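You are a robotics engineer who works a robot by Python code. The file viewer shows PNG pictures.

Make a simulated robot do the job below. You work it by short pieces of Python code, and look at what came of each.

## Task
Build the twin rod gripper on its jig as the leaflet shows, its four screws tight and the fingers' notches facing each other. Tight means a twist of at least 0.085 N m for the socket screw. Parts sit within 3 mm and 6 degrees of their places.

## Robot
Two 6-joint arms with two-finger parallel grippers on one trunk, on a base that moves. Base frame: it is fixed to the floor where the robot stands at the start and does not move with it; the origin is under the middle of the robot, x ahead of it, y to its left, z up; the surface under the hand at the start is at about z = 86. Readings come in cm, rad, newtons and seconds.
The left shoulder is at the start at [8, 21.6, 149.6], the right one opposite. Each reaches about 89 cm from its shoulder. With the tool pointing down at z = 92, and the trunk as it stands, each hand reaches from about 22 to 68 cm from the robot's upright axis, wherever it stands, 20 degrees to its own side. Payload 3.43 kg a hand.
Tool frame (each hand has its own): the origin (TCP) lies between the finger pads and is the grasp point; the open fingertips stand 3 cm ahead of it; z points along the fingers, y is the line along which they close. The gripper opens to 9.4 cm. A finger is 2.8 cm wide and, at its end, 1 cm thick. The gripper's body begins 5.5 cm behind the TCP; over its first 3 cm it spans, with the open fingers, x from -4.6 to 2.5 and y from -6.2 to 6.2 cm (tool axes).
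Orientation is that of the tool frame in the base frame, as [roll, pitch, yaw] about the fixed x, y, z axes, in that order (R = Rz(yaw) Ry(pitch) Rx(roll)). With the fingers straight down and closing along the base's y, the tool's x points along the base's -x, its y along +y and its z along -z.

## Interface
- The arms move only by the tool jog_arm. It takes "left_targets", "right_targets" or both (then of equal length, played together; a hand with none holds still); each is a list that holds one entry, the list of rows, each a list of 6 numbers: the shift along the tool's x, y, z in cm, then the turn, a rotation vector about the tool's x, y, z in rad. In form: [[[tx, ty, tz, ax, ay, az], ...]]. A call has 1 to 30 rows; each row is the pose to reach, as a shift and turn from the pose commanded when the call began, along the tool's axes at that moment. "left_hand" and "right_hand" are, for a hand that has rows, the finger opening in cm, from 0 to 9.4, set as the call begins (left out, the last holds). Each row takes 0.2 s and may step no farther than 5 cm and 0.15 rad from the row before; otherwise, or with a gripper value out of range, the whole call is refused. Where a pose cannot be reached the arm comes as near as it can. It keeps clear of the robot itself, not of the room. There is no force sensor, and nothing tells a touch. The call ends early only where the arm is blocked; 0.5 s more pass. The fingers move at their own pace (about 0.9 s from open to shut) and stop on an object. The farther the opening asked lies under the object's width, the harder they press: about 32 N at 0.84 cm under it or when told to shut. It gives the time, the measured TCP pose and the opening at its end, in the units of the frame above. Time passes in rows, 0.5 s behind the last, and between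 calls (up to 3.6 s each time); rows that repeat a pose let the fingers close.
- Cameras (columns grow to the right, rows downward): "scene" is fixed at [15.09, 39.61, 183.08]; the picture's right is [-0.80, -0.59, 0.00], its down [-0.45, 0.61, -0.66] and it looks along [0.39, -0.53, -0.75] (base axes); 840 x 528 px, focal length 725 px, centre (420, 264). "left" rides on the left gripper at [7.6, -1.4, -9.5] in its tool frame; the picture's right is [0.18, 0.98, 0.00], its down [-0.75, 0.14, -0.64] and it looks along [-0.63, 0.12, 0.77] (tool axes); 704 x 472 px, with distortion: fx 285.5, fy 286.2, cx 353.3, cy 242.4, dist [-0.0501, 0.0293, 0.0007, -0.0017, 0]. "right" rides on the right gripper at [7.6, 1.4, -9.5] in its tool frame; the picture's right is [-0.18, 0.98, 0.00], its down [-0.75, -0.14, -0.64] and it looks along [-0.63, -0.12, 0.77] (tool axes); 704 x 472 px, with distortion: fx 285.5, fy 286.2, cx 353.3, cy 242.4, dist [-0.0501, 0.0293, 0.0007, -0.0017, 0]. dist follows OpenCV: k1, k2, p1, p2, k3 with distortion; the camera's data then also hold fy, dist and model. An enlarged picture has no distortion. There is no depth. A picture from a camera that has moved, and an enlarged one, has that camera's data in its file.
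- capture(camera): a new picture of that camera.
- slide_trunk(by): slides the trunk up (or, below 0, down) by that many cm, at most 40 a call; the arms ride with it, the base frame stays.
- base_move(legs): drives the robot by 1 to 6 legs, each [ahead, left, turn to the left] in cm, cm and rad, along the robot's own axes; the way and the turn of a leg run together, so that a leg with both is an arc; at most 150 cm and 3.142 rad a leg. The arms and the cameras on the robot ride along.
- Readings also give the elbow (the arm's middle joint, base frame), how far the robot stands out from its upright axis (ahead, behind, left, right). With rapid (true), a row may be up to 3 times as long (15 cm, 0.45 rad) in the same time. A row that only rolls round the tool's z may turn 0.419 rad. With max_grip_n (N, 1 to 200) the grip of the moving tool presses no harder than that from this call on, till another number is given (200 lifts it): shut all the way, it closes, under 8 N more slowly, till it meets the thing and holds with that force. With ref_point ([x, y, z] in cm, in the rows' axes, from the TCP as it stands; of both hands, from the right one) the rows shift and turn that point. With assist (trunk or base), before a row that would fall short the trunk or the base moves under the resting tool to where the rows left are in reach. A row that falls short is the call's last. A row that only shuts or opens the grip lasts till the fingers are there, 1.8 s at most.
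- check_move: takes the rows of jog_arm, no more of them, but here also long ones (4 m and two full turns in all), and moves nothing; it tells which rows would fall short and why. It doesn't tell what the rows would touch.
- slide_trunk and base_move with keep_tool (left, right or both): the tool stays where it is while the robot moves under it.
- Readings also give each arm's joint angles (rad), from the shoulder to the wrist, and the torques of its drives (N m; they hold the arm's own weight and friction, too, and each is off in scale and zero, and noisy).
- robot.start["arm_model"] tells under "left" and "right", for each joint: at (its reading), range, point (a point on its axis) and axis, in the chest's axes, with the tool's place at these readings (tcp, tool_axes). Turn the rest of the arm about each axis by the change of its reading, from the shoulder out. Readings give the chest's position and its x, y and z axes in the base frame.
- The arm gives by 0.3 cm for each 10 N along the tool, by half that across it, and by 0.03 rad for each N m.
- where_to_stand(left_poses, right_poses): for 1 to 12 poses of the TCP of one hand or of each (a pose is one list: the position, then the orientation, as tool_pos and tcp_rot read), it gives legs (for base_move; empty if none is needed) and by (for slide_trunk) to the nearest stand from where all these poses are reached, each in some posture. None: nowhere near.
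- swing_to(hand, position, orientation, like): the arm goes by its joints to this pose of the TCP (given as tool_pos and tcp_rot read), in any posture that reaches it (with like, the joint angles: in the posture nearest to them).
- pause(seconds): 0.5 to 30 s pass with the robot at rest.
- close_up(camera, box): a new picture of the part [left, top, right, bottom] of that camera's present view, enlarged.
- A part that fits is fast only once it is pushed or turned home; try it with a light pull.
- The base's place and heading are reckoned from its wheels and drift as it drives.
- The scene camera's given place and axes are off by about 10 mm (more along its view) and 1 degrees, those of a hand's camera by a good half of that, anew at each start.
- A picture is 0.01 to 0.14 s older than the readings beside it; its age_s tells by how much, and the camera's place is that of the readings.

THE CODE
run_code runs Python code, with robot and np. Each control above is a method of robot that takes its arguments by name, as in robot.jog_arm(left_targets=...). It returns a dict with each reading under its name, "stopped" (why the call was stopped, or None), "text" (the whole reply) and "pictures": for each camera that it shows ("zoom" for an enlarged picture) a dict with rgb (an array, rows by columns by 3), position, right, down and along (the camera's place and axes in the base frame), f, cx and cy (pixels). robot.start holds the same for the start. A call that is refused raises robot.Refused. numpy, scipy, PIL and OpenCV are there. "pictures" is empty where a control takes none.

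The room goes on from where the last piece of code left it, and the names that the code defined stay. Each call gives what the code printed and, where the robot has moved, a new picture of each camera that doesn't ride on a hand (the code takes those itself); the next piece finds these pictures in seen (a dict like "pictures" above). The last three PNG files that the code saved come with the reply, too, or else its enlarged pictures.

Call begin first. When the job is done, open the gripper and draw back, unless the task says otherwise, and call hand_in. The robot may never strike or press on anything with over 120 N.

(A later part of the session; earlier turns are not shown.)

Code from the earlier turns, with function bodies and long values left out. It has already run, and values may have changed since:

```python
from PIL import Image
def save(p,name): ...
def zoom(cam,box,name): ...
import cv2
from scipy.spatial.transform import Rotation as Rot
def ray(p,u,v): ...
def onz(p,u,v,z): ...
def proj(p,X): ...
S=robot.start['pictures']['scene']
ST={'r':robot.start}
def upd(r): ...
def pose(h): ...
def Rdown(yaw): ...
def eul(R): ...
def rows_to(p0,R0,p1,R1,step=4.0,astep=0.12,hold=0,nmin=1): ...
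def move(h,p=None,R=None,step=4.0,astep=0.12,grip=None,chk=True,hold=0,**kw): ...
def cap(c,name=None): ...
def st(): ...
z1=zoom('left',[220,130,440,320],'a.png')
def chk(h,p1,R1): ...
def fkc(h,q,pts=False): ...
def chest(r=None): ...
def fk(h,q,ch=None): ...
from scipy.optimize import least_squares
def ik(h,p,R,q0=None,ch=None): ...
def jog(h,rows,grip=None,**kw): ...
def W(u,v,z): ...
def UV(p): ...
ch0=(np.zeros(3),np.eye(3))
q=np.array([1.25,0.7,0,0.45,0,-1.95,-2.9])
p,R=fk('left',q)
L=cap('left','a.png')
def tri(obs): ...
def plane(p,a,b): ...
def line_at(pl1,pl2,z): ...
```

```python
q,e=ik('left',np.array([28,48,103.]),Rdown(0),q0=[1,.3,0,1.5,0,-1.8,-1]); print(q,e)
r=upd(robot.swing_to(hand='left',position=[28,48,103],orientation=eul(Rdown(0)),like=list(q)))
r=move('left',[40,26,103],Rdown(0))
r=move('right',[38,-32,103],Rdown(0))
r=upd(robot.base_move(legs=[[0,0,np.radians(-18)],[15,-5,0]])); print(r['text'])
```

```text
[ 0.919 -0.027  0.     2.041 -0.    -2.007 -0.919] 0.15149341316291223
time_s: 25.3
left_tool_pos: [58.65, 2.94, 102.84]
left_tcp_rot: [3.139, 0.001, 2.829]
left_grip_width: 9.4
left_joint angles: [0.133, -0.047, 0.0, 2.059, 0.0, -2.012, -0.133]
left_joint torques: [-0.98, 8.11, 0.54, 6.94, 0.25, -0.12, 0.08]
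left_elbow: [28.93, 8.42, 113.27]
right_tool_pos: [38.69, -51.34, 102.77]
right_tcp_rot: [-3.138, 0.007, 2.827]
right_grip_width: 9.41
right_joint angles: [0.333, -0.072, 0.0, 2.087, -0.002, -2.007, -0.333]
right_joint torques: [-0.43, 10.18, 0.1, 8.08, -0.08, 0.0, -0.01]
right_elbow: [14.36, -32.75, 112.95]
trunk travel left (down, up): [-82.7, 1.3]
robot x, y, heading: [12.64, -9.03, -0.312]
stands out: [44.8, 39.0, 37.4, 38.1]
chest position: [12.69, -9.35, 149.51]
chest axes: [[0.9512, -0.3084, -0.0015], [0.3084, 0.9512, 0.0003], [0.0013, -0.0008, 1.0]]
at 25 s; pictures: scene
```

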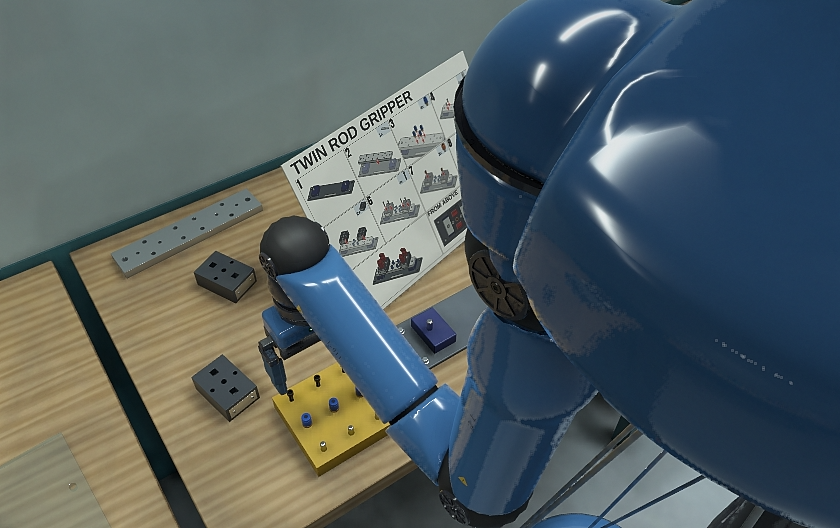

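```python
TH=np.radians(-18); EU=np.array([np.cos(TH),np.sin(TH),0]); EV=np.array([-np.sin(TH),np.cos(TH),0])
r=move('left',W(58,19,100),Rdown(TH))
r=move('right',W(58,-36,102),Rdown(TH))
L=cap('left','a.png'); Rr=cap('right','b.png'); st()
```

```text
time_s 27.2
left_tool_pos [60.71, 0.23, 100.14]
left_tcp_rot [3.139, 0.003, 2.829]
left_grip_width 9.4
left_joint angles [0.068, 0.007, 0.0, 1.909, -0.002, -1.915, -0.068]
right_tool_pos [44.0, -52.05, 102.05]
right_tcp_rot [-3.141, 0.001, 2.826]
right_grip_width 9.41
right_joint angles [0.264, 0.059, 0.0, 1.911, 0.002, -1.97, -0.262]
robot x, y, heading [12.63, -9.02, -0.312]
stands out [48.0, 39.0, 37.4, 37.2]
chest position [12.55, -9.12, 149.46]
at 27 s; pictures: scene, a.png, b.png
```

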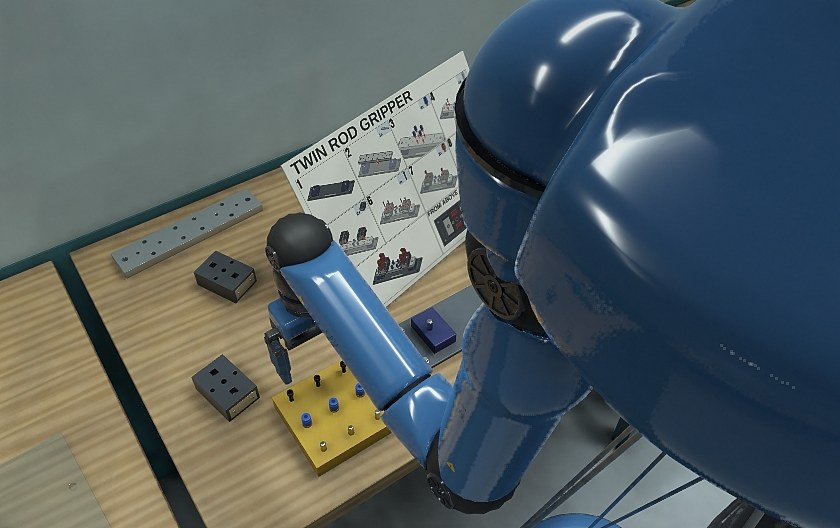

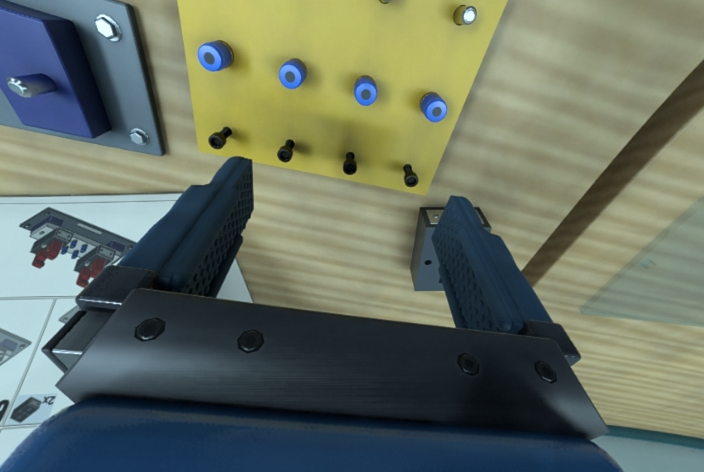

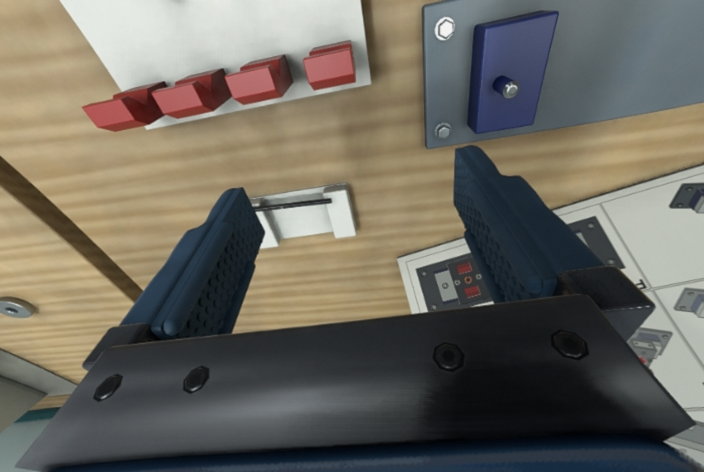

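```python
import time
t=time.time(); z=zoom('left',[300,50,417,129],'a.png'); print(time.time()-t)
print({k:v for k,v in z.items() if k!='rgb'}); print({k:v for k,v in L.items() if k!='rgb'})
z=zoom('left',[260,110,377,189],'b.png')
print(np.array(z['position']).tolist(),np.array(z['right']).tolist(),ST['r']['left_tool_pos'])
z=zoom('right',[240,170,370,255],'c.png')
p,R=pose('left'); print(R.T@(L['position']-p), R.T@L['right'],R.T@L['down'],R.T@L['along'])
```

```text
0.9341237545013428
{'position': array([ 53.07,   1.34, 109.55]), 'right': array([ 0.128,  0.992, -0.001]), 'down': array([ 0.761, -0.097,  0.641]), 'along': array([ 0.636, -0.083, -0.767]), 'f': 1649.9, 'cx': 319.5, 'cy': 1132.5, 'age_s': 0.034}
{'position': array([ 53.07,   1.34, 109.55]), 'right': array([ 0.128,  0.992, -0.001]), 'down': array([ 0.761, -0.097,  0.641]), 'along': array([ 0.636, -0.083, -0.767]), 'f': 285.5, 'cx': 353.3, 'cy': 242.4, 'fy': 286.2, 'dist': array([-0.05 ,  0.029,  0.001, -0.002,  0.   ]), 'model': 'radial', 'age_s': 0.034}
[53.07, 1.34, 109.55] [0.1276, 0.9918, -0.0012] [60.71, 0.23, 100.14]
[ 7.583 -1.269 -9.436] [0.184 0.983 0.003] [-0.756  0.143 -0.639] [-0.628  0.115  0.769]
at 27 s; pictures: a.png, b.png, c.png
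```

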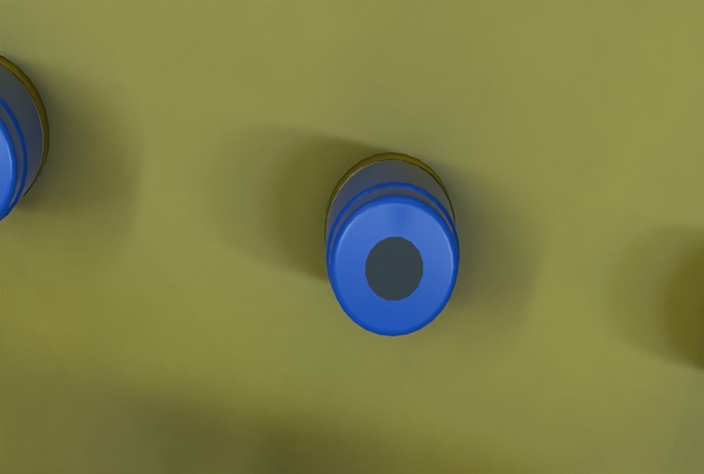

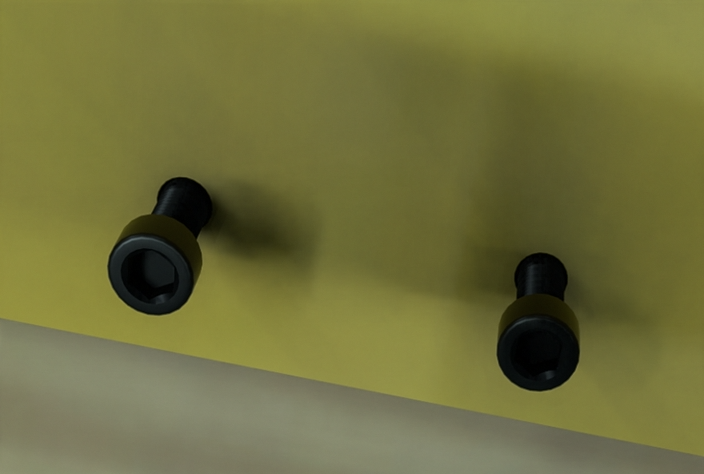

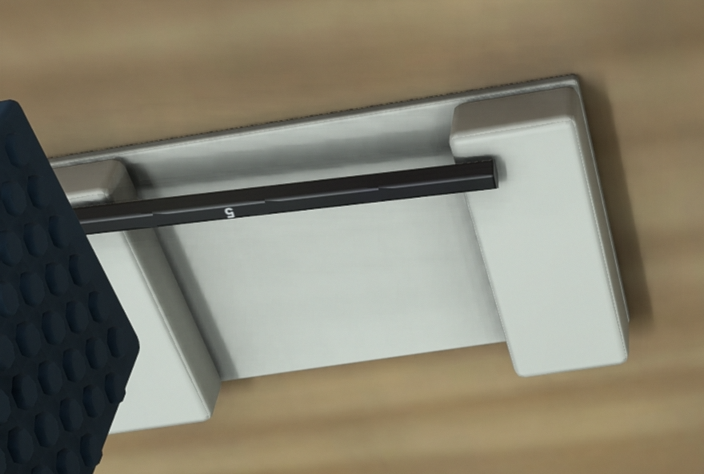

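```python
from scipy import ndimage as ndi
def zoom(cam,box,name=None):
    r=robot.close_up(camera=cam,box=[float(b) for b in box]); z=r['pictures']['zoom']
    if name: save(z,name)
    return z
def zoom_px(cam,u,v,w=117,name=None):
    Wd,H=(840,528) if cam=='scene' else (704,472); h=w*H/Wd
    l=min(max(u-w/2,0),Wd-w); t=min(max(v-h/2,0),H-h)
    return zoom(cam,[l,t,l+w,t+h],name)
def rays(p,uv):
    uv=np.asarray(uv,float).reshape(-1,2); f=p['f']; fy=p.get('fy',f)
    if p.get('dist') is not None:
        K=np.array([[f,0,p['cx']],[0,fy,p['cy']],[0,0,1.]])
        xy=cv2.undistortPoints(uv[:,None],K,np.array(p['dist'],float))[:,0]
    else: xy=(uv-[p['cx'],p['cy']])/[f,fy]
    return xy
def camR(p): 
    M=np.array([p['right'],p['down'],p['along']]).T; U,_,Vt=np.linalg.svd(M); return U@Vt
def onzs(p,uv,z):
    xy=rays(p,uv); d=np.c_[xy,np.ones(len(xy))]@camR(p).T; o=np.array(p['position'])
    return o+d*((z-o[2])/d[:,2])[:,None]
def circfit(P):
    A=np.c_[2*P[:,0],2*P[:,1],np.ones(len(P))]; s=np.linalg.lstsq(A,(P[:,:2]**2).sum(1),rcond=None)[0]
    r=np.sqrt(s[2]+s[0]**2+s[1]**2); return s[:2],r,np.std(np.linalg.norm(P[:,:2]-s[:2],axis=1))
def blue_disc(z,near,zz=90):
    im=z['rgb'].astype(float); b=ndi.gaussian_filter(im[...,2]-im[...,0],1.0)
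    m=b>60; holes=ndi.binary_fill_holes(m)&~m; lab,n=ndi.label(holes); best=None
    for i in range(1,n+1):
        mm=lab==i
        if mm.sum()<400: continue
        c=max(cv2.findContours(mm.astype(np.uint8),cv2.RETR_EXTERNAL,cv2.CHAIN_APPROX_NONE)[0],key=len)[:,0]
        P=onzs(z,c,zz); cc,rr,sd=circfit(P)
        if sd<0.06*rr and 0.2<rr<0.45:
            d=np.linalg.norm(cc-near[:2])
            if d<1.8 and (best is None or d<best[0]): best=(d,cc,rr)
    if best is None: return None
    return rays(z,proj(z,np.r_[best[1],zz]))[0],best[2]
FIT=[onz(L,u,v,90) for u,v in [(211,56),(290,75),(364,92),(433,109)]]
print([UV(f) for f in FIT])
CAL={'left':[],'right':[]}
def calview(h,pts,det):
    P=cap(h); obs={}
    for i,X in enumerate(pts):
        u,v=proj(P,X)[0]
        if not(15<u<690 and 15<v<310): continue
        z=zoom_px(h,u,v); o=det(z,X)
        if o is not None: obs[i]=o[0]
    p,R=pose(h); CAL[h].append(dict(p=p,R=R,cp=np.array(P['position']),cR=camR(P),obs=obs,q=ST['r'][h+'_joint angles'],ch=chest()))
    print(len(obs),end=' ')
calview('left',FIT,blue_disc)
C=np.mean(FIT,0)
def viewpose(C,yaw,tx,ty,off):
    R=Rdown(TH+yaw)@Rot.from_rotvec([tx,ty,0]).as_matrix(); return C-R@np.array(off,float),R
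for yaw,tx,ty,off in [(0,0,0,(3,0,7)),(0,0,0,(1,3,10)),(0,0,0,(3,-3,11)),(0.7,0,0,(2,0,9)),(1.4,0,0,(1,0,10)),(2.1,0,0,(2,0,9)),(1.2,0,0,(1,0,9)),(0,0,0,(2,0,9)),(-0.7,0,0,(2,0,9)),(-1.4,0,0,(1,0,10)),(-2.1,0,0,(2,0,9)),(-1,0,0,(2,0,9))]:
    p,R=viewpose(C,yaw,tx,ty,off); r=move('left',p,R,astep=0.14)
    if r['stopped']: break
    calview('left',FIT,blue_disc)
```

```text
[array([53.716,  9.879, 90.   ]), array([53.874, 14.477, 90.   ]), array([53.974, 19.076, 90.   ]), array([54.102, 23.68 , 90.   ])]
4 4 4 4 4 3 4 3 4 4 4 3 4
at 45 s; pictures: scene, 129_zoom.png, 130_zoom.png, 131_zoom.png
```

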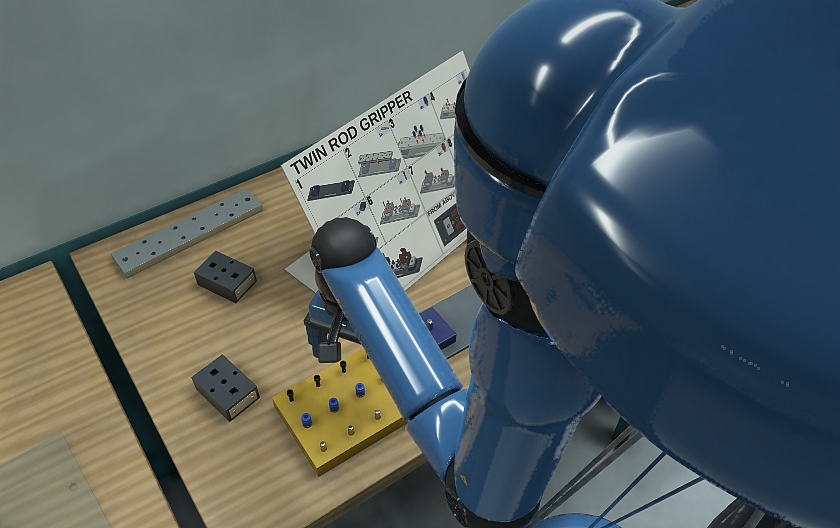

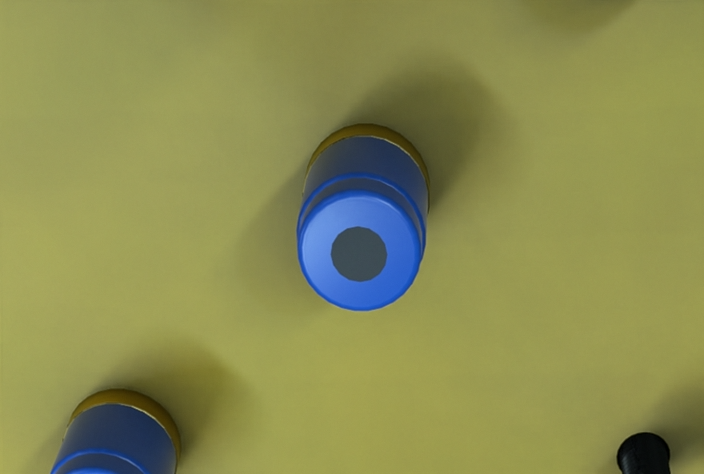

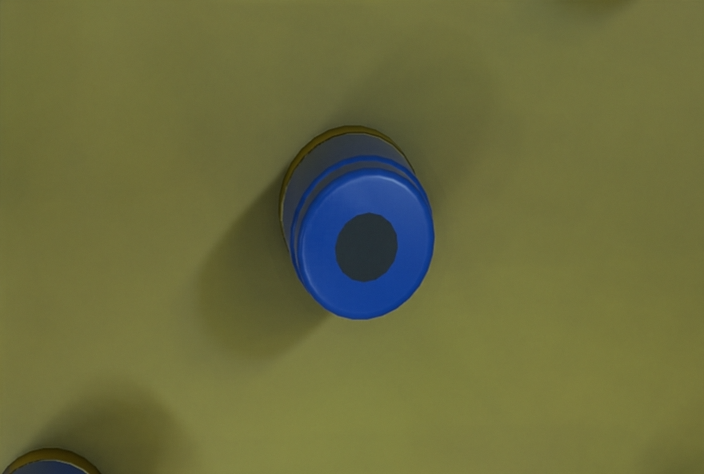

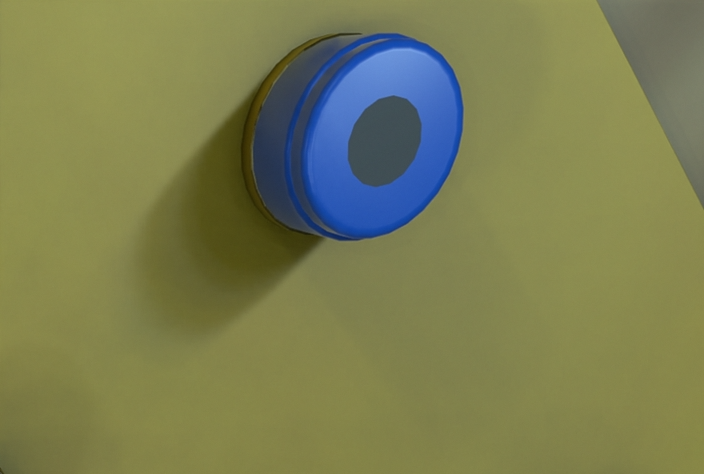

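```python
for yaw,tx,ty,off in [(0,0.4,0,(2,0,10)),(0,-0.4,0,(2,0,10)),(0,0,-0.45,(2,0,10)),(0,0,0.15,(2,0,8)),(0,0,0,(2,0,9))]:
    p,R=viewpose(C,yaw,tx,ty,off); q,e=ik('left',p,R)
    if e>0.05: print('skip',e); continue
    r=move('left',p,R,astep=0.14)
    if r['stopped']: break
    calview('left',FIT,blue_disc)
print()
for v in CAL['left']:
    pf,Rf=fk('left',v['q'],v['ch'])
    print(v['R'].T@(v['cp']-v['p']), Rot.from_matrix(v['R'].T@v['cR']).as_rotvec(),'|',Rf.T@(v['cp']-pf),Rot.from_matrix(Rf.T@v['cR']).as_rotvec())
def bafit(views,pts,src):
    n=len(pts); v0=views[0]
    def base(v):
        if src=='cam': return v['cp'],v['cR']
        p,R=(v['p'],v['R']) if src=='tcp' else fk(src,v['q'],v['ch'])
        return p+R@(v0['R'].T@(v0['cp']-v0['p'])),R@v0['R'].T@v0['cR']
    B=[base(v) for v in views]
    def f(x):
        X=x[6:].reshape(n,3); out=[]
        for v,(cp,cR) in zip(views,B):
            o=cp+cR@x[:3]; Rc=cR@Rot.from_rotvec(x[3:6]).as_matrix()
            for i,xy in v['obs'].items():
                c=Rc.T@(X[i]-o); out+=list((c[:2]-xy*c[2]))
        return np.array(out)
    s=least_squares(f,np.r_[np.zeros(6),np.ravel(pts)])
    cov=np.linalg.pinv(s.jac.T@s.jac)*np.mean(s.fun**2)
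    print(src,'rms cm',np.sqrt(np.mean(s.fun**2)),'mount',s.x[:6],'sd',np.sqrt(np.diag(cov))[:6]); print(np.array([UV(X) for X in s.x[6:].reshape(n,3)]))
    return s
for src in('cam','tcp','left'): s=bafit(CAL['left'],FIT,src)
Image.new('RGB',(8,8)).save('a.png')
```

```text
4 4 4 4 4 
[ 7.583 -1.269 -9.436] [-0.574 -0.481  1.325] | [ 7.671 -1.521 -9.522] [-0.576 -0.482  1.325]
[ 7.53  -1.405 -9.545] [-0.579 -0.484  1.325] | [ 7.587 -1.347 -9.621] [-0.581 -0.484  1.324]
[ 7.643 -1.363 -9.549] [-0.579 -0.482  1.325] | [ 7.558 -1.31  -9.359] [-0.579 -0.481  1.325]
[ 7.592 -1.497 -9.424] [-0.583 -0.483  1.324] | [ 7.63  -1.449 -9.384] [-0.58  -0.482  1.323]
[ 7.576 -1.394 -9.45 ] [-0.578 -0.479  1.329] | [ 7.625 -1.399 -9.438] [-0.58  -0.482  1.325]
[ 7.708 -1.386 -9.43 ] [-0.579 -0.482  1.323] | [ 7.766 -1.488 -9.517] [-0.579 -0.481  1.325]
[ 7.701 -1.506 -9.462] [-0.581 -0.482  1.326] | [ 7.617 -1.457 -9.433] [-0.581 -0.481  1.325]
[ 7.671 -1.561 -9.555] [-0.582 -0.48   1.328] | [ 7.723 -1.628 -9.504] [-0.58  -0.482  1.325]
[ 7.675 -1.396 -9.493] [-0.581 -0.482  1.324] | [ 7.652 -1.491 -9.382] [-0.579 -0.481  1.325]
[ 7.75  -1.308 -9.313] [-0.582 -0.483  1.326] | [ 7.596 -1.473 -9.391] [-0.58  -0.481  1.325]
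[ 7.628 -1.445 -9.408] [-0.581 -0.481  1.325] | [ 7.561 -1.419 -9.372] [-0.58  -0.482  1.327]
[ 7.58  -1.214 -9.548] [-0.58  -0.484  1.327] | [ 7.628 -1.232 -9.508] [-0.581 -0.482  1.327]
[ 7.649 -1.49  -9.4  ] [-0.581 -0.482  1.325] | [ 7.481 -1.513 -9.365] [-0.579 -0.481  1.325]
[ 7.482 -1.317 -9.49 ] [-0.579 -0.482  1.325] | [ 7.517 -1.381 -9.378] [-0.578 -0.483  1.324]
[ 7.704 -1.335 -9.403] [-0.58  -0.481  1.324] | [ 7.511 -1.421 -9.354] [-0.58  -0.482  1.325]
[ 7.629 -1.383 -9.378] [-0.581 -0.481  1.328] | [ 7.64  -1.496 -9.395] [-0.581 -0.483  1.327]
[ 7.578 -1.426 -9.498] [-0.58  -0.479  1.325] | [ 7.635 -1.502 -9.306] [-0.578 -0.479  1.325]
[ 7.644 -1.409 -9.453] [-0.578 -0.483  1.325] | [ 7.519 -1.498 -9.381] [-0.578 -0.483  1.325]
cam rms cm 0.04474274276933811 mount [ 0.353  0.06   0.468  0.008 -0.01  -0.014] sd [0.075 0.067 0.079 0.003 0.004 0.004]
[[53.894 10.325 90.869]
 [53.993 14.757 90.8  ]
 [54.07  19.216 90.789]
 [54.142 23.663 90.787]]
tcp rms cm 0.06100618578513754 mount [-0.081  0.119  0.373  0.009  0.009 -0.008] sd [0.103 0.091 0.108 0.004 0.006 0.005]
[[53.897 10.305 90.838]
 [53.964 14.752 90.819]
 [54.024 19.222 90.81 ]
 [54.073 23.681 90.831]]
left rms cm 0.046779153750010134 mount [ 0.235  0.175  0.052  0.005 -0.011 -0.006] sd [0.078 0.071 0.082 0.003 0.004 0.004]
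[[53.831 10.197 90.816]
 [53.94  14.768 90.823]
 [54.055 19.323 90.806]
 [54.173 23.875 90.783]]
at 53 s; pictures: scene, a.png
```

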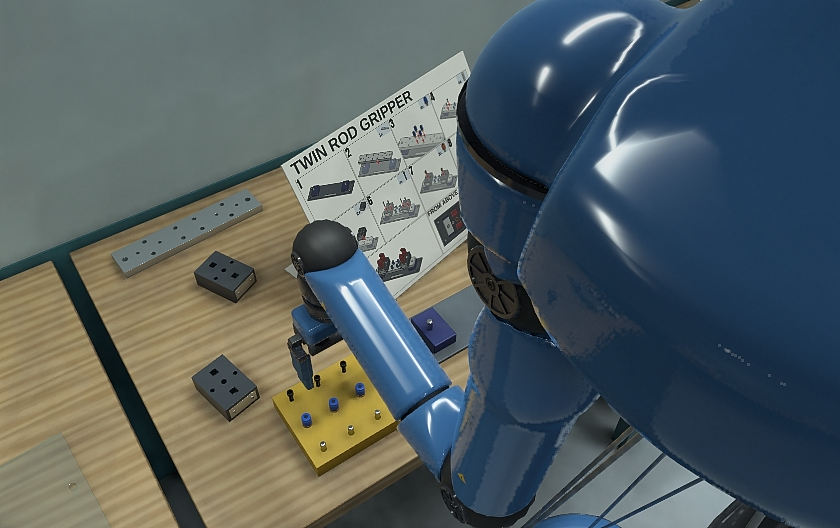

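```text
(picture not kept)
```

```python
def grip(h,w,n=1,**kw):
    r=jog(h,[[0]*6]*n,grip=w,**kw); return r[h+'_grip_width']
p,R=pose('left'); r=move('left',W(50,17,100),Rdown(TH))
print(grip('left',0)); zoom('left',[280,150,420,310],'a.png')
print(grip('left',2)); zoom('left',[280,150,420,310],'b.png')
print(grip('left',5)); zoom('left',[250,150,450,310],'c.png');
```

```text
0.02
2.0
4.98
at 57 s; pictures: scene, a.png, b.png, c.png
```

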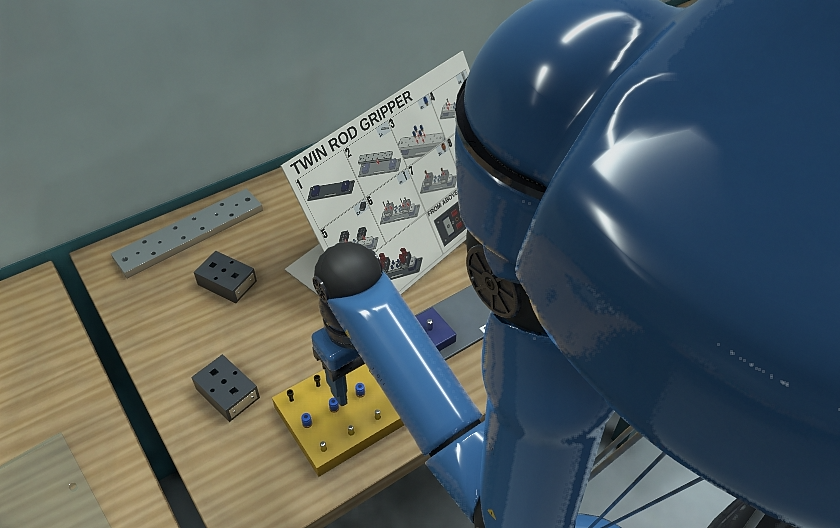

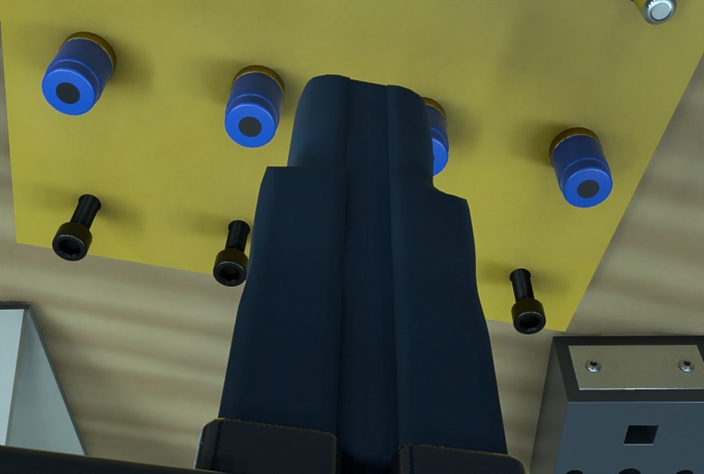

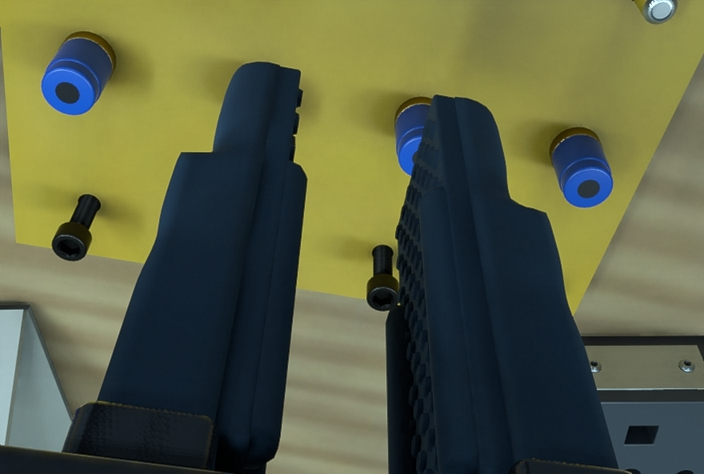

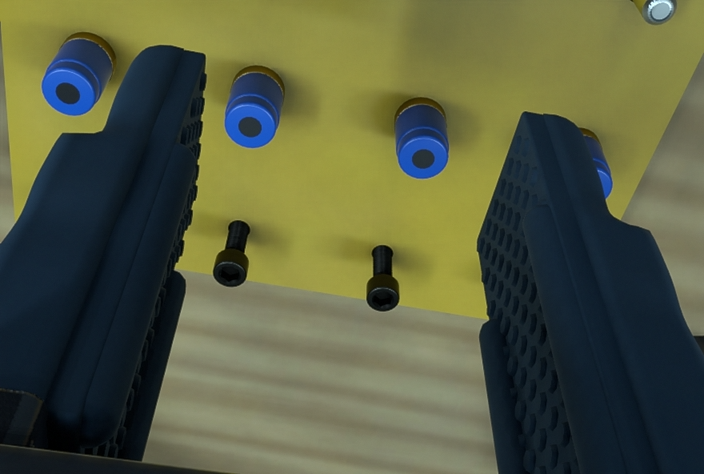

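```python
def bright(z,g=0.55): return (255*(z['rgb']/255.)**g).astype(np.uint8)
def sheet(ims,name,cols=2):
    h,w=ims[0].shape[:2]; rows=(len(ims)+cols-1)//cols; o=np.zeros((h*rows,w*cols,3),np.uint8)
    for i,m in enumerate(ims): o[i//cols*h:i//cols*h+h,i%cols*w:i%cols*w+w]=m
    Image.fromarray(o).save(name)
FZ={}
def fingerviews(h):
    P=cap(h); p,R=pose(h); out=[]
    for w in (9.4,3.0):
        g=grip(h,w)
        for s in(-1,1):
            u,v=proj(P,p+R@np.array([0,s*w/2,3]))[0]; z=zoom_px(h,u,v); out.append((g,s,z))
    FZ[h]=out
    sheet([bright(o[2]) for o in out[:2]],'a.png'); sheet([bright(o[2]) for o in out[2:]],'b.png'); print([o[:2] for o in out])
fingerviews('left')
```

```text
[(9.4, -1), (9.4, 1), (3.07, -1), (3.07, 1)]
at 60 s; pictures: scene, a.png, b.png
```

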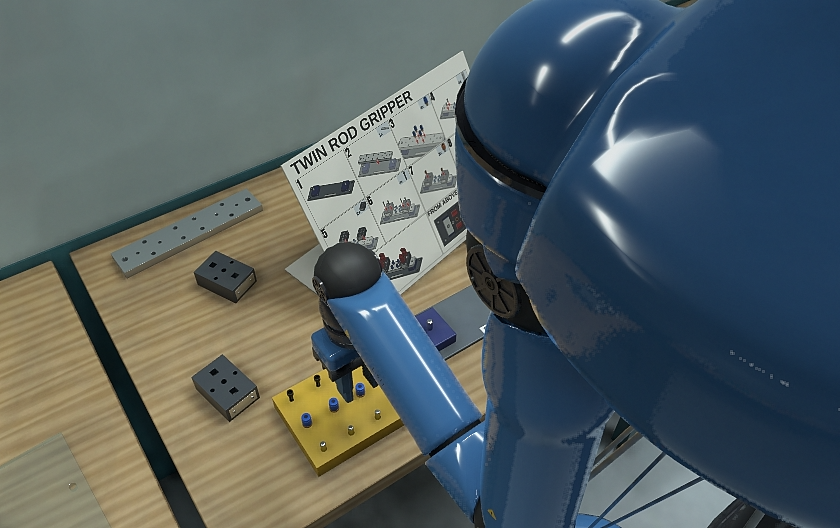

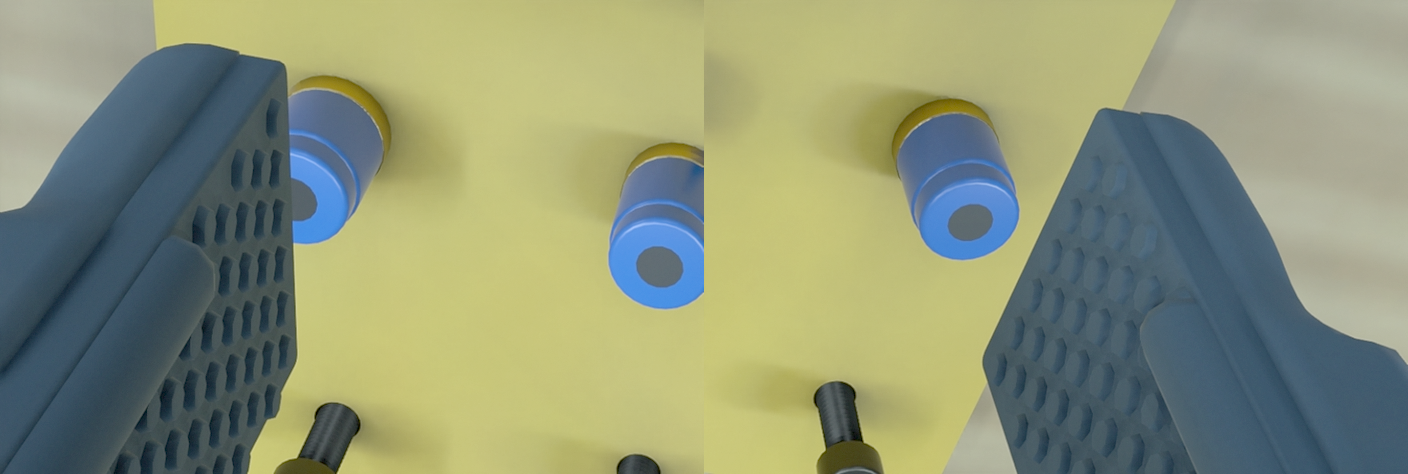

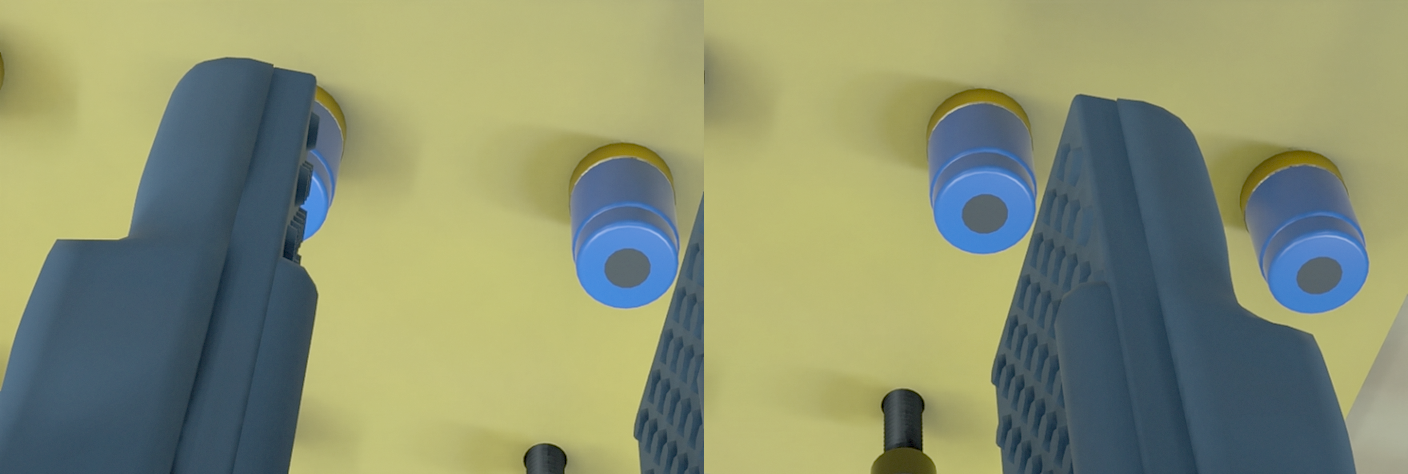

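```python
def Rn(h):
    s=1 if h=='left' else -1
    return (Rot.from_euler('z',0).as_matrix())
NOM={}
v=CAL['left']
NOM['left']=(np.array([7.6,-1.4,-9.5]),Rot.from_matrix([x['R'].T@x['cR'] for x in v]).mean().as_matrix())
print(np.mean([x['R'].T@(x['cp']-x['p']) for x in v],0),NOM['left'][1].T)
Mr=np.diag([1,-1,1.]); NOM['right']=(np.array([7.6,1.4,-9.5]),Mr@NOM['left'][1]@np.diag([-1,1,1.]))
print(NOM['right'][1].T)
def fuse(h,v):
    t,Rm=NOM[h]; R1=v['cR']@Rm.T; p1=v['cp']-R1@t; p3,R3=fk(h,v['q'],v['ch'])
    R=Rot.from_matrix([v['R'],R1,R3]).mean().as_matrix(); p1=v['cp']-R@t
    return 0.4*v['p']+0.4*p1+0.2*p3,R
def fullcal(h,views,pts,fobs,wf=1.0):
    n=len(pts); m=len(views); B=[fuse(h,v) for v in views]; t0,R0=NOM[h]
    def f(x):
        t=t0+x[:3]; Rm=R0@Rot.from_rotvec(x[3:6]).as_matrix(); a,d,nx,nd,nz,e,x0=x[6:13]
        X=x[13:13+3*n].reshape(n,3); D=x[13+3*n:].reshape(m,6); out=[]
        for v,(p,R),dd in zip(views,B,D):
            R2=R@Rot.from_rotvec(dd[3:]).as_matrix(); o=p+dd[:3]+R2@t; Rc=R2@Rm
            for i,xy in v['obs'].items():
                c=Rc.T@(X[i]-o); out+=list((c[:2]-xy*c[2])/0.005)
            out+=list(dd[:3]/0.04)+list(dd[3:]/0.001)
        for kind,g,s,xy in fobs:
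            P={'n':[x0+a,s*(g/2+d),3+e],'f':[x0-a,s*(g/2+d),3+e],'k':[nx,s*(g/2+nd),nz]}[kind]
            c=Rm.T@(np.array(P)-t); out+=list(wf*(c[:2]-xy*c[2])/0.015)
        out+=[e/0.3,x0/0.1,(a-1.4)/1,d/1,(nx-1.4)/1,(nz-3)/1,nd/1]
        return np.array(out)
    s=least_squares(f,np.r_[np.zeros(6),1.4,0,1.4,.3,3,0,0,np.ravel(pts),np.zeros(6*m)])
    sd=np.sqrt(np.diag(np.linalg.pinv(s.jac.T@s.jac))); x=s.x
    print('chi',np.sqrt(np.mean(s.fun**2)),'mount',x[:6],'sd',sd[:6]); print('a,d,nx,nd,nz,e,x0',x[6:13],sd[6:13])
    X=x[13:13+3*n].reshape(n,3); print(np.array([UV(q) for q in X])); D=x[13+3*n:].reshape(m,6); print('pose corr',D.std(0)); print('finger res',s.fun[-7-2*len(fobs):-7])
    return (t0+x[:3],R0@Rot.from_rotvec(x[3:6]).as_matrix()),X
F=FZ['left']
FO={'left':[(k,F[i][0],F[i][1],rays(F[i][2],[uv])[0]) for k,i,uv in [('n',0,(286,62)),('f',0,(297,362)),('k',0,(239,53)),('n',1,(397,107)),('f',1,(277,362)),('k',1,(438,113)),('n',2,(316,75)),('k',2,(274,66)),('n',3,(371,94)),('f',3,(287,381)),('k',3,(414,99))]]}
MOUNT={}
fullcal('left',CAL['left'],FIT,FO['left'],0.001)
MOUNT['left'],FITX=fullcal('left',CAL['left'],FIT,FO['left'])
```

```text
[ 7.629 -1.395 -9.458] [[ 0.184  0.983  0.   ]
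 [-0.754  0.141 -0.642]
 [-0.631  0.118  0.767]]
[[-0.184  0.983 -0.   ]
 [-0.754 -0.141 -0.642]
 [-0.631 -0.118  0.767]]
chi 0.4133125868250974 mount [-0.239  0.249  0.395  0.006 -0.002 -0.011] sd [0.04  0.031 0.128 0.001 0.002 0.003]
a,d,nx,nd,nz,e,x0 [ 1.4    0.001  1.401  0.006  2.999 -0.    -0.   ] [0.988 0.985 0.992 0.991 0.998 0.3   0.1  ]
[[53.901 10.317 90.777]
 [53.972 14.773 90.774]
 [54.041 19.231 90.773]
 [54.109 23.686 90.774]]
pose corr [0.032 0.032 0.032 0.    0.    0.   ]
finger res [-0.    -0.003 -0.     0.002  0.023  0.002 -0.002 -0.002 -0.004  0.002 -0.024 -0.005  0.003 -0.002  0.024  0.003 -0.003 -0.003 -0.004 -0.008 -0.025
 -0.005]
chi 0.6572427432273279 mount [-0.21   0.229  0.304  0.006 -0.003 -0.01 ] sd [0.035 0.02  0.109 0.001 0.001 0.001]
a,d,nx,nd,nz,e,x0 [ 1.396  0.059  1.381  0.39   2.958 -0.015 -0.042] [0.008 0.013 0.039 0.016 0.117 0.11  0.037]
[[53.89  10.274 90.782]
 [53.968 14.752 90.779]
 [54.043 19.231 90.779]
 [54.119 23.708 90.78 ]]
pose corr [0.033 0.034 0.033 0.    0.    0.   ]
finger res [-0.719  0.016 -0.69   3.278 -0.352 -0.531  0.333  0.488 -1.066  2.953 -0.174  0.324  0.529  0.001  0.037 -0.234  0.281 -0.191  0.616 -6.707 -0.431
  0.298]
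at 60 s; pictures: none, as the robot has not moved
```

```python
FO['left'].pop(9)
MOUNT['left'],FITX=fullcal('left',CAL['left'],FIT,FO['left'])
r=move('left',W(50,26,102),Rdown(TH))
r=move('right',W(50,-38,102),Rdown(TH))
Rr=cap('right','a.png')
```

```text
chi 0.4342922359948835 mount [-0.21   0.23   0.309  0.006 -0.003 -0.009] sd [0.035 0.02  0.109 0.001 0.001 0.001]
a,d,nx,nd,nz,e,x0 [ 1.369  0.062  1.379  0.39   2.963  0.016 -0.029] [0.009 0.015 0.039 0.016 0.117 0.11  0.037]
[[53.887 10.277 90.781]
 [53.966 14.753 90.779]
 [54.045 19.232 90.78 ]
 [54.123 23.707 90.782]]
pose corr [0.032 0.034 0.033 0.    0.    0.   ]
finger res [-0.406  0.224 -0.375  0.268 -0.374 -0.306 -0.216  0.112 -0.123 -0.361 -0.121  0.104  0.397 -0.013  0.011 -0.152  0.102 -0.358 -0.418  0.214]
at 62 s; pictures: scene, a.png
```

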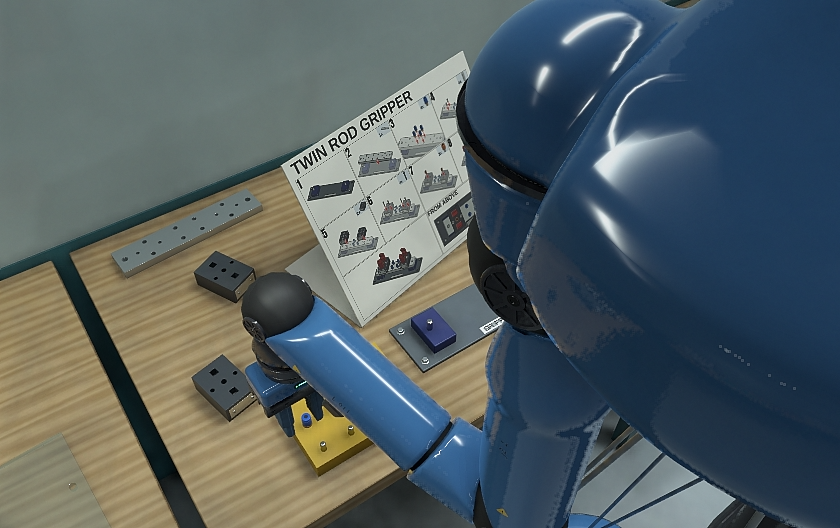

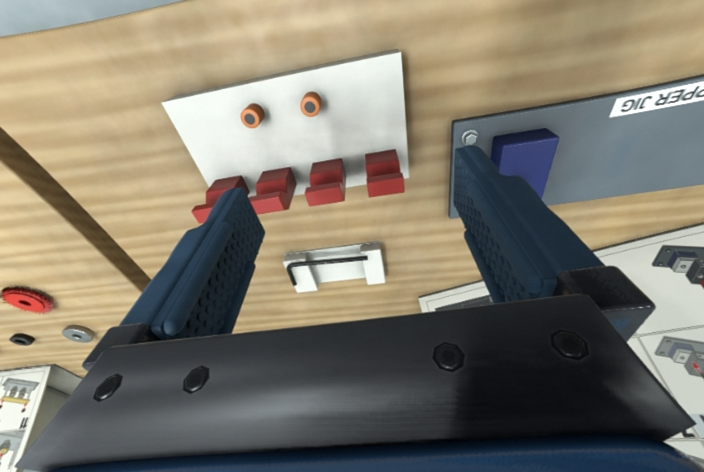

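```python
def or_disc(z,near,zz=89.5):
    im=z['rgb'].astype(float); b=ndi.gaussian_filter((im[...,0]-im[...,2])/(im.sum(2)+30),1.0)
    m=b>0.15; holes=ndi.binary_fill_holes(m)&~m; lab,n=ndi.label(holes); best=None
    for i in range(1,n+1):
        mm=lab==i
        if mm.sum()<400: continue
        c=max(cv2.findContours(mm.astype(np.uint8),cv2.RETR_EXTERNAL,cv2.CHAIN_APPROX_NONE)[0],key=len)[:,0]
        P=onzs(z,c,zz); cc,rr,sd=circfit(P)
        if sd<0.06*rr and 0.2<rr<0.55:
            d=np.linalg.norm(cc-near[:2])
            if d<1.8 and (best is None or d<best[0]): best=(d,cc,rr)
    if best is None: return None
    return rays(z,proj(z,np.r_[best[1],zz]))[0],best[2]
ORG=[onz(Rr,u,v,89.5) for u,v in [(311,104),(250,117)]]; print([UV(o) for o in ORG])
calview('right',ORG,or_disc)
C=np.mean(ORG,0)
for yaw,tx,ty,off in [(0,0,0,(5,0,10)),(0,0,0,(-1,0,10)),(0,0,0,(4,7,10)),(0,0,0,(4,-7,10)),(0.7,0,0,(2,0,10)),(1.4,0,0,(1,0,10)),(2.1,0,0,(2,0,10)),(1.1,0,0,(4,0,12)),(0,0,0,(2,0,10)),(-0.7,0,0,(2,0,10)),(-1.4,0,0,(1,0,10)),(-2.1,0,0,(2,0,10)),(-1,0,0,(4,0,12)),(0,0.4,0,(2,0,12)),(0,-0.4,0,(2,0,12)),(0,0,-0.45,(2,0,12)),(0,0,0,(-1,0,10))]:
    p,R=viewpose(C,yaw,tx,ty,off); q,e=ik('right',p,R)
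    if e>0.05: print('skip',e); continue
    r=move('right',p,R,astep=0.14)
    if r['stopped']: break
    calview('right',ORG,or_disc)
r=move('right',W(46,-38,100),Rdown(TH))
fingerviews('right')
```

```text
[array([ 47.267, -40.631,  89.5  ]), array([ 47.278, -45.34 ,  89.5  ])]
2 2 2 2 2 2 2 2 2 2 2 2 2 2 2 skip 2.7131541323123947
!! right hand out of reach, approached as far as the arm can: row 3 (row 3: the arm would meet the robot's body; short by 1.0 cm and 0.087 rad)
[(9.41, -1), (9.41, 1), (2.98, -1), (2.98, 1)]
at 88 s; pictures: scene, a.png, b.png
```

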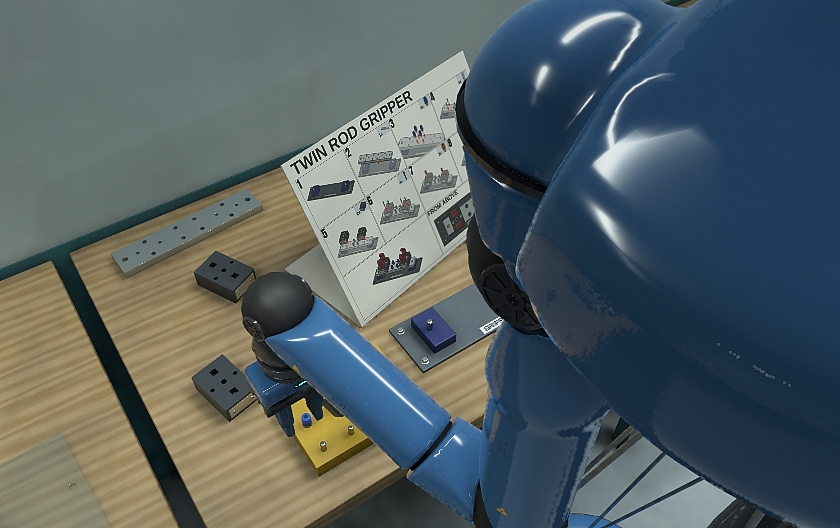

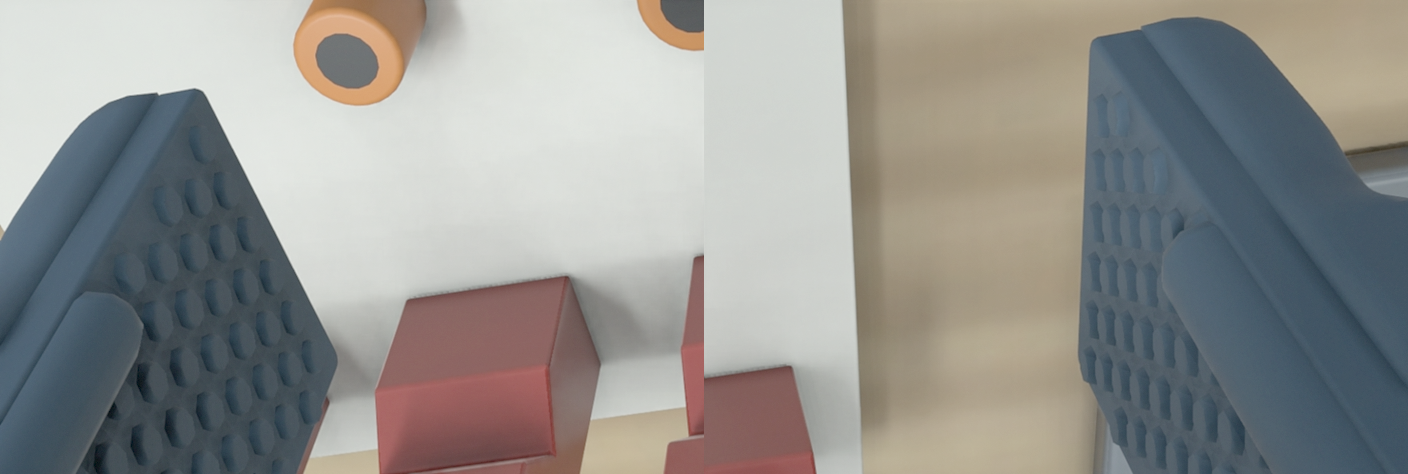

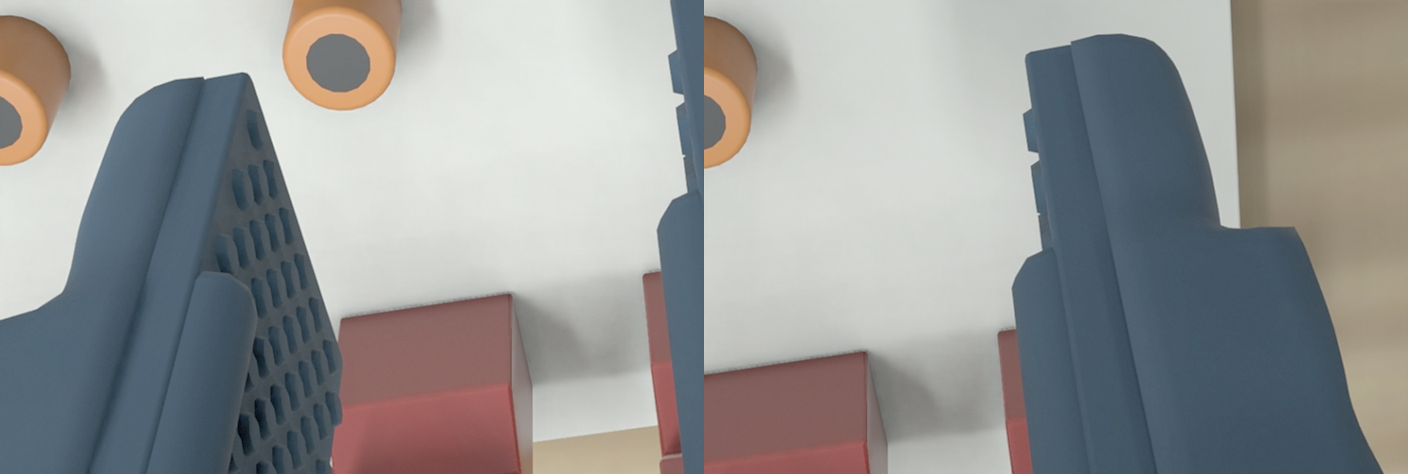

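```python
F=FZ['right']
FO['right']=[(k,F[i][0],F[i][1],rays(F[i][2],[uv])[0]) for k,i,uv in [('n',0,(202,88)),('f',0,(339,359)),('k',0,(158,93)),('n',1,(387,38)),('f',1,(374,350)),('k',1,(438,28)),('n',2,(248,72)),('k',2,(204,77)),('n',3,(322,53)),('k',3,(367,41))]]
MOUNT['right'],ORGX=fullcal('right',CAL['right'],ORG,FO['right'])
def fix(h,P):
    p,R=pose(h); v=dict(p=p,R=R,cp=np.array(P['position']),cR=camR(P),q=ST['r'][h+'_joint angles'],ch=chest())
    if np.linalg.norm(v['cp']-(p+R@NOM[h][0]))>0.6: print('pose stale?')
    p,R=fuse(h,v); return setpose(h,dict(P),p,R)
def setpose(h,Q,p,R):
    t,Rm=MOUNT[h]; Rc=R@Rm; Q=dict(Q)
    Q.update(position=p+R@t,right=Rc[:,0],down=Rc[:,1],along=Rc[:,2],tp=p,tR=R,h=h); return Q
def cap(c,name=None):
    P=robot.capture(camera=c)['pictures'][c]
    if name: save(P,name)
    if c=='scene': return P
    P=fix(c,P); LASTP[c]=P; return P
LASTP={}
def zoom(cam,box,name=None):
    z=robot.close_up(camera=cam,box=[float(b) for b in box])['pictures']['zoom']
    if name: save(z,name)
    return z if cam=='scene' else fix(cam,z)
def look(h,X,w=117,name=None,P=None):
    P=P or cap(h); u,v=proj(P,X)[0]; return zoom_px(h,u,v,w,name)
def topview(z,c,half=2.0,ppc=100,yaw=None):
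    # picture rectified on the plane z=c[2]; up = +u (away), left = +v
    hu,hv=(half,half) if np.isscalar(half) else half
    nu,nv=int(2*hu*ppc),int(2*hv*ppc); ii,jj=np.mgrid[0:nu,0:nv]
    X=np.array(c)+(hu-(ii.ravel()+.5)/ppc)[:,None]*EU+(hv-(jj.ravel()+.5)/ppc)[:,None]*EV
    uv=projf(z,X).astype(np.float32)
    return cv2.remap(z['rgb'],uv[:,0].reshape(nu,nv),uv[:,1].reshape(nu,nv),cv2.INTER_LINEAR)
def projf(p,X):
    c=(np.atleast_2d(X)-np.array(p['position']))@camR(p); x=c[:,0]/c[:,2]; y=c[:,1]/c[:,2]
    if p.get('dist') is not None:
        k1,k2,p1,p2,k3=p['dist']; r2=x*x+y*y; g=1+k1*r2+k2*r2*r2
        x,y=x*g+2*p1*x*y+p2*(r2+2*x*x),y*g+p1*(r2+2*y*y)+2*p2*x*y
    return np.c_[p['f']*x+p['cx'],p.get('fy',p['f'])*y+p['cy']]
proj=projf
grip('right',9.4)
r=move('right',W(56,-20,100),Rdown(TH))
P=cap('right','a.png'); JR1=look('right',W(57.5,-23.5,89),name='b.png',P=P)
r=move('left',W(56,8,100),Rdown(TH))
JL1=look('left',W(57.5,1,89),name='c.png')
```

```text
chi 0.5312870897261691 mount [-0.744  0.143  0.795 -0.012 -0.01   0.006] sd [0.053 0.03  0.117 0.003 0.002 0.001]
a,d,nx,nd,nz,e,x0 [ 1.348  0.1    1.407  0.43   2.9   -0.049  0.014] [0.009 0.014 0.034 0.016 0.123 0.119 0.034]
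[[ 48.158 -40.672  89.473]
 [ 48.068 -45.194  89.464]]
pose corr [0.04  0.034 0.019 0.    0.    0.   ]
finger res [ 0.193  0.241 -0.398 -2.115  0.111  0.567  0.095 -0.274  0.821  2.165 -0.267 -1.198  0.518 -0.128 -0.03   0.223 -0.045 -0.055  0.059  0.426]
at 92 s; pictures: scene, a.png, b.png, c.png
```

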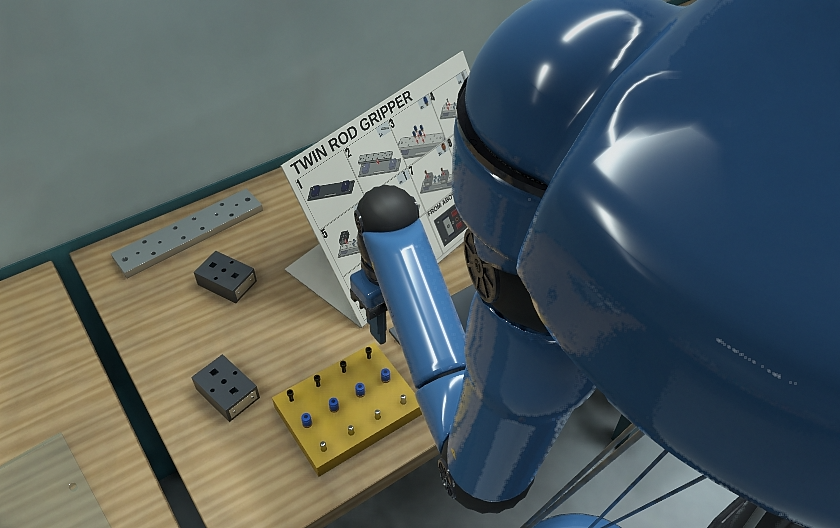

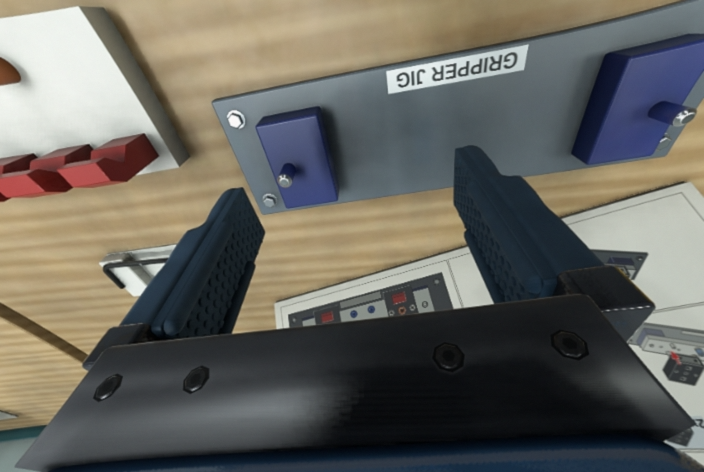

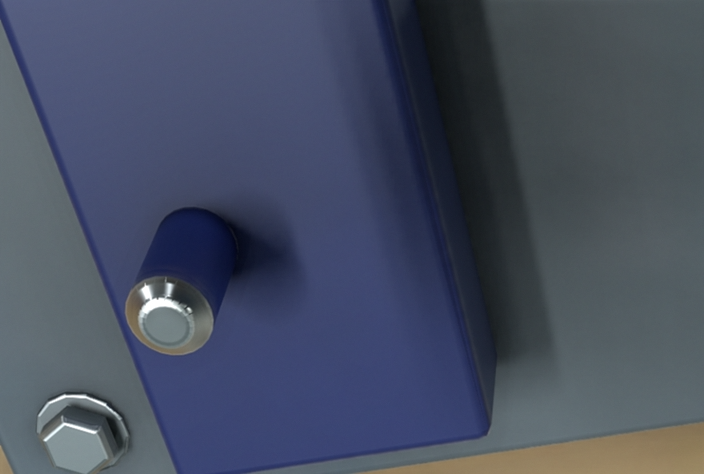

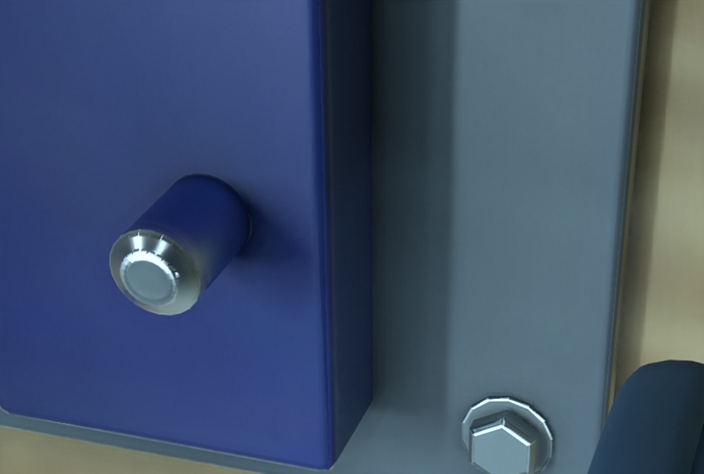

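```python
JR2=look('right',W(57.5,1,89.5)); 
r=move('right',W(54,-34,100),Rdown(TH)); JR3=look('right',W(57.5,-23.5,89.5))
r=move('left',W(54,-8,100),Rdown(TH)); JL2=look('left',W(57.5,1,89.5)); JL3=look('left',W(57.5,-23.5,89.5))
sheet([z['rgb'] for z in (JR2,JR3,JL2,JL3)],'a.png')
```

```text
at 95 s; pictures: scene, a.png
```

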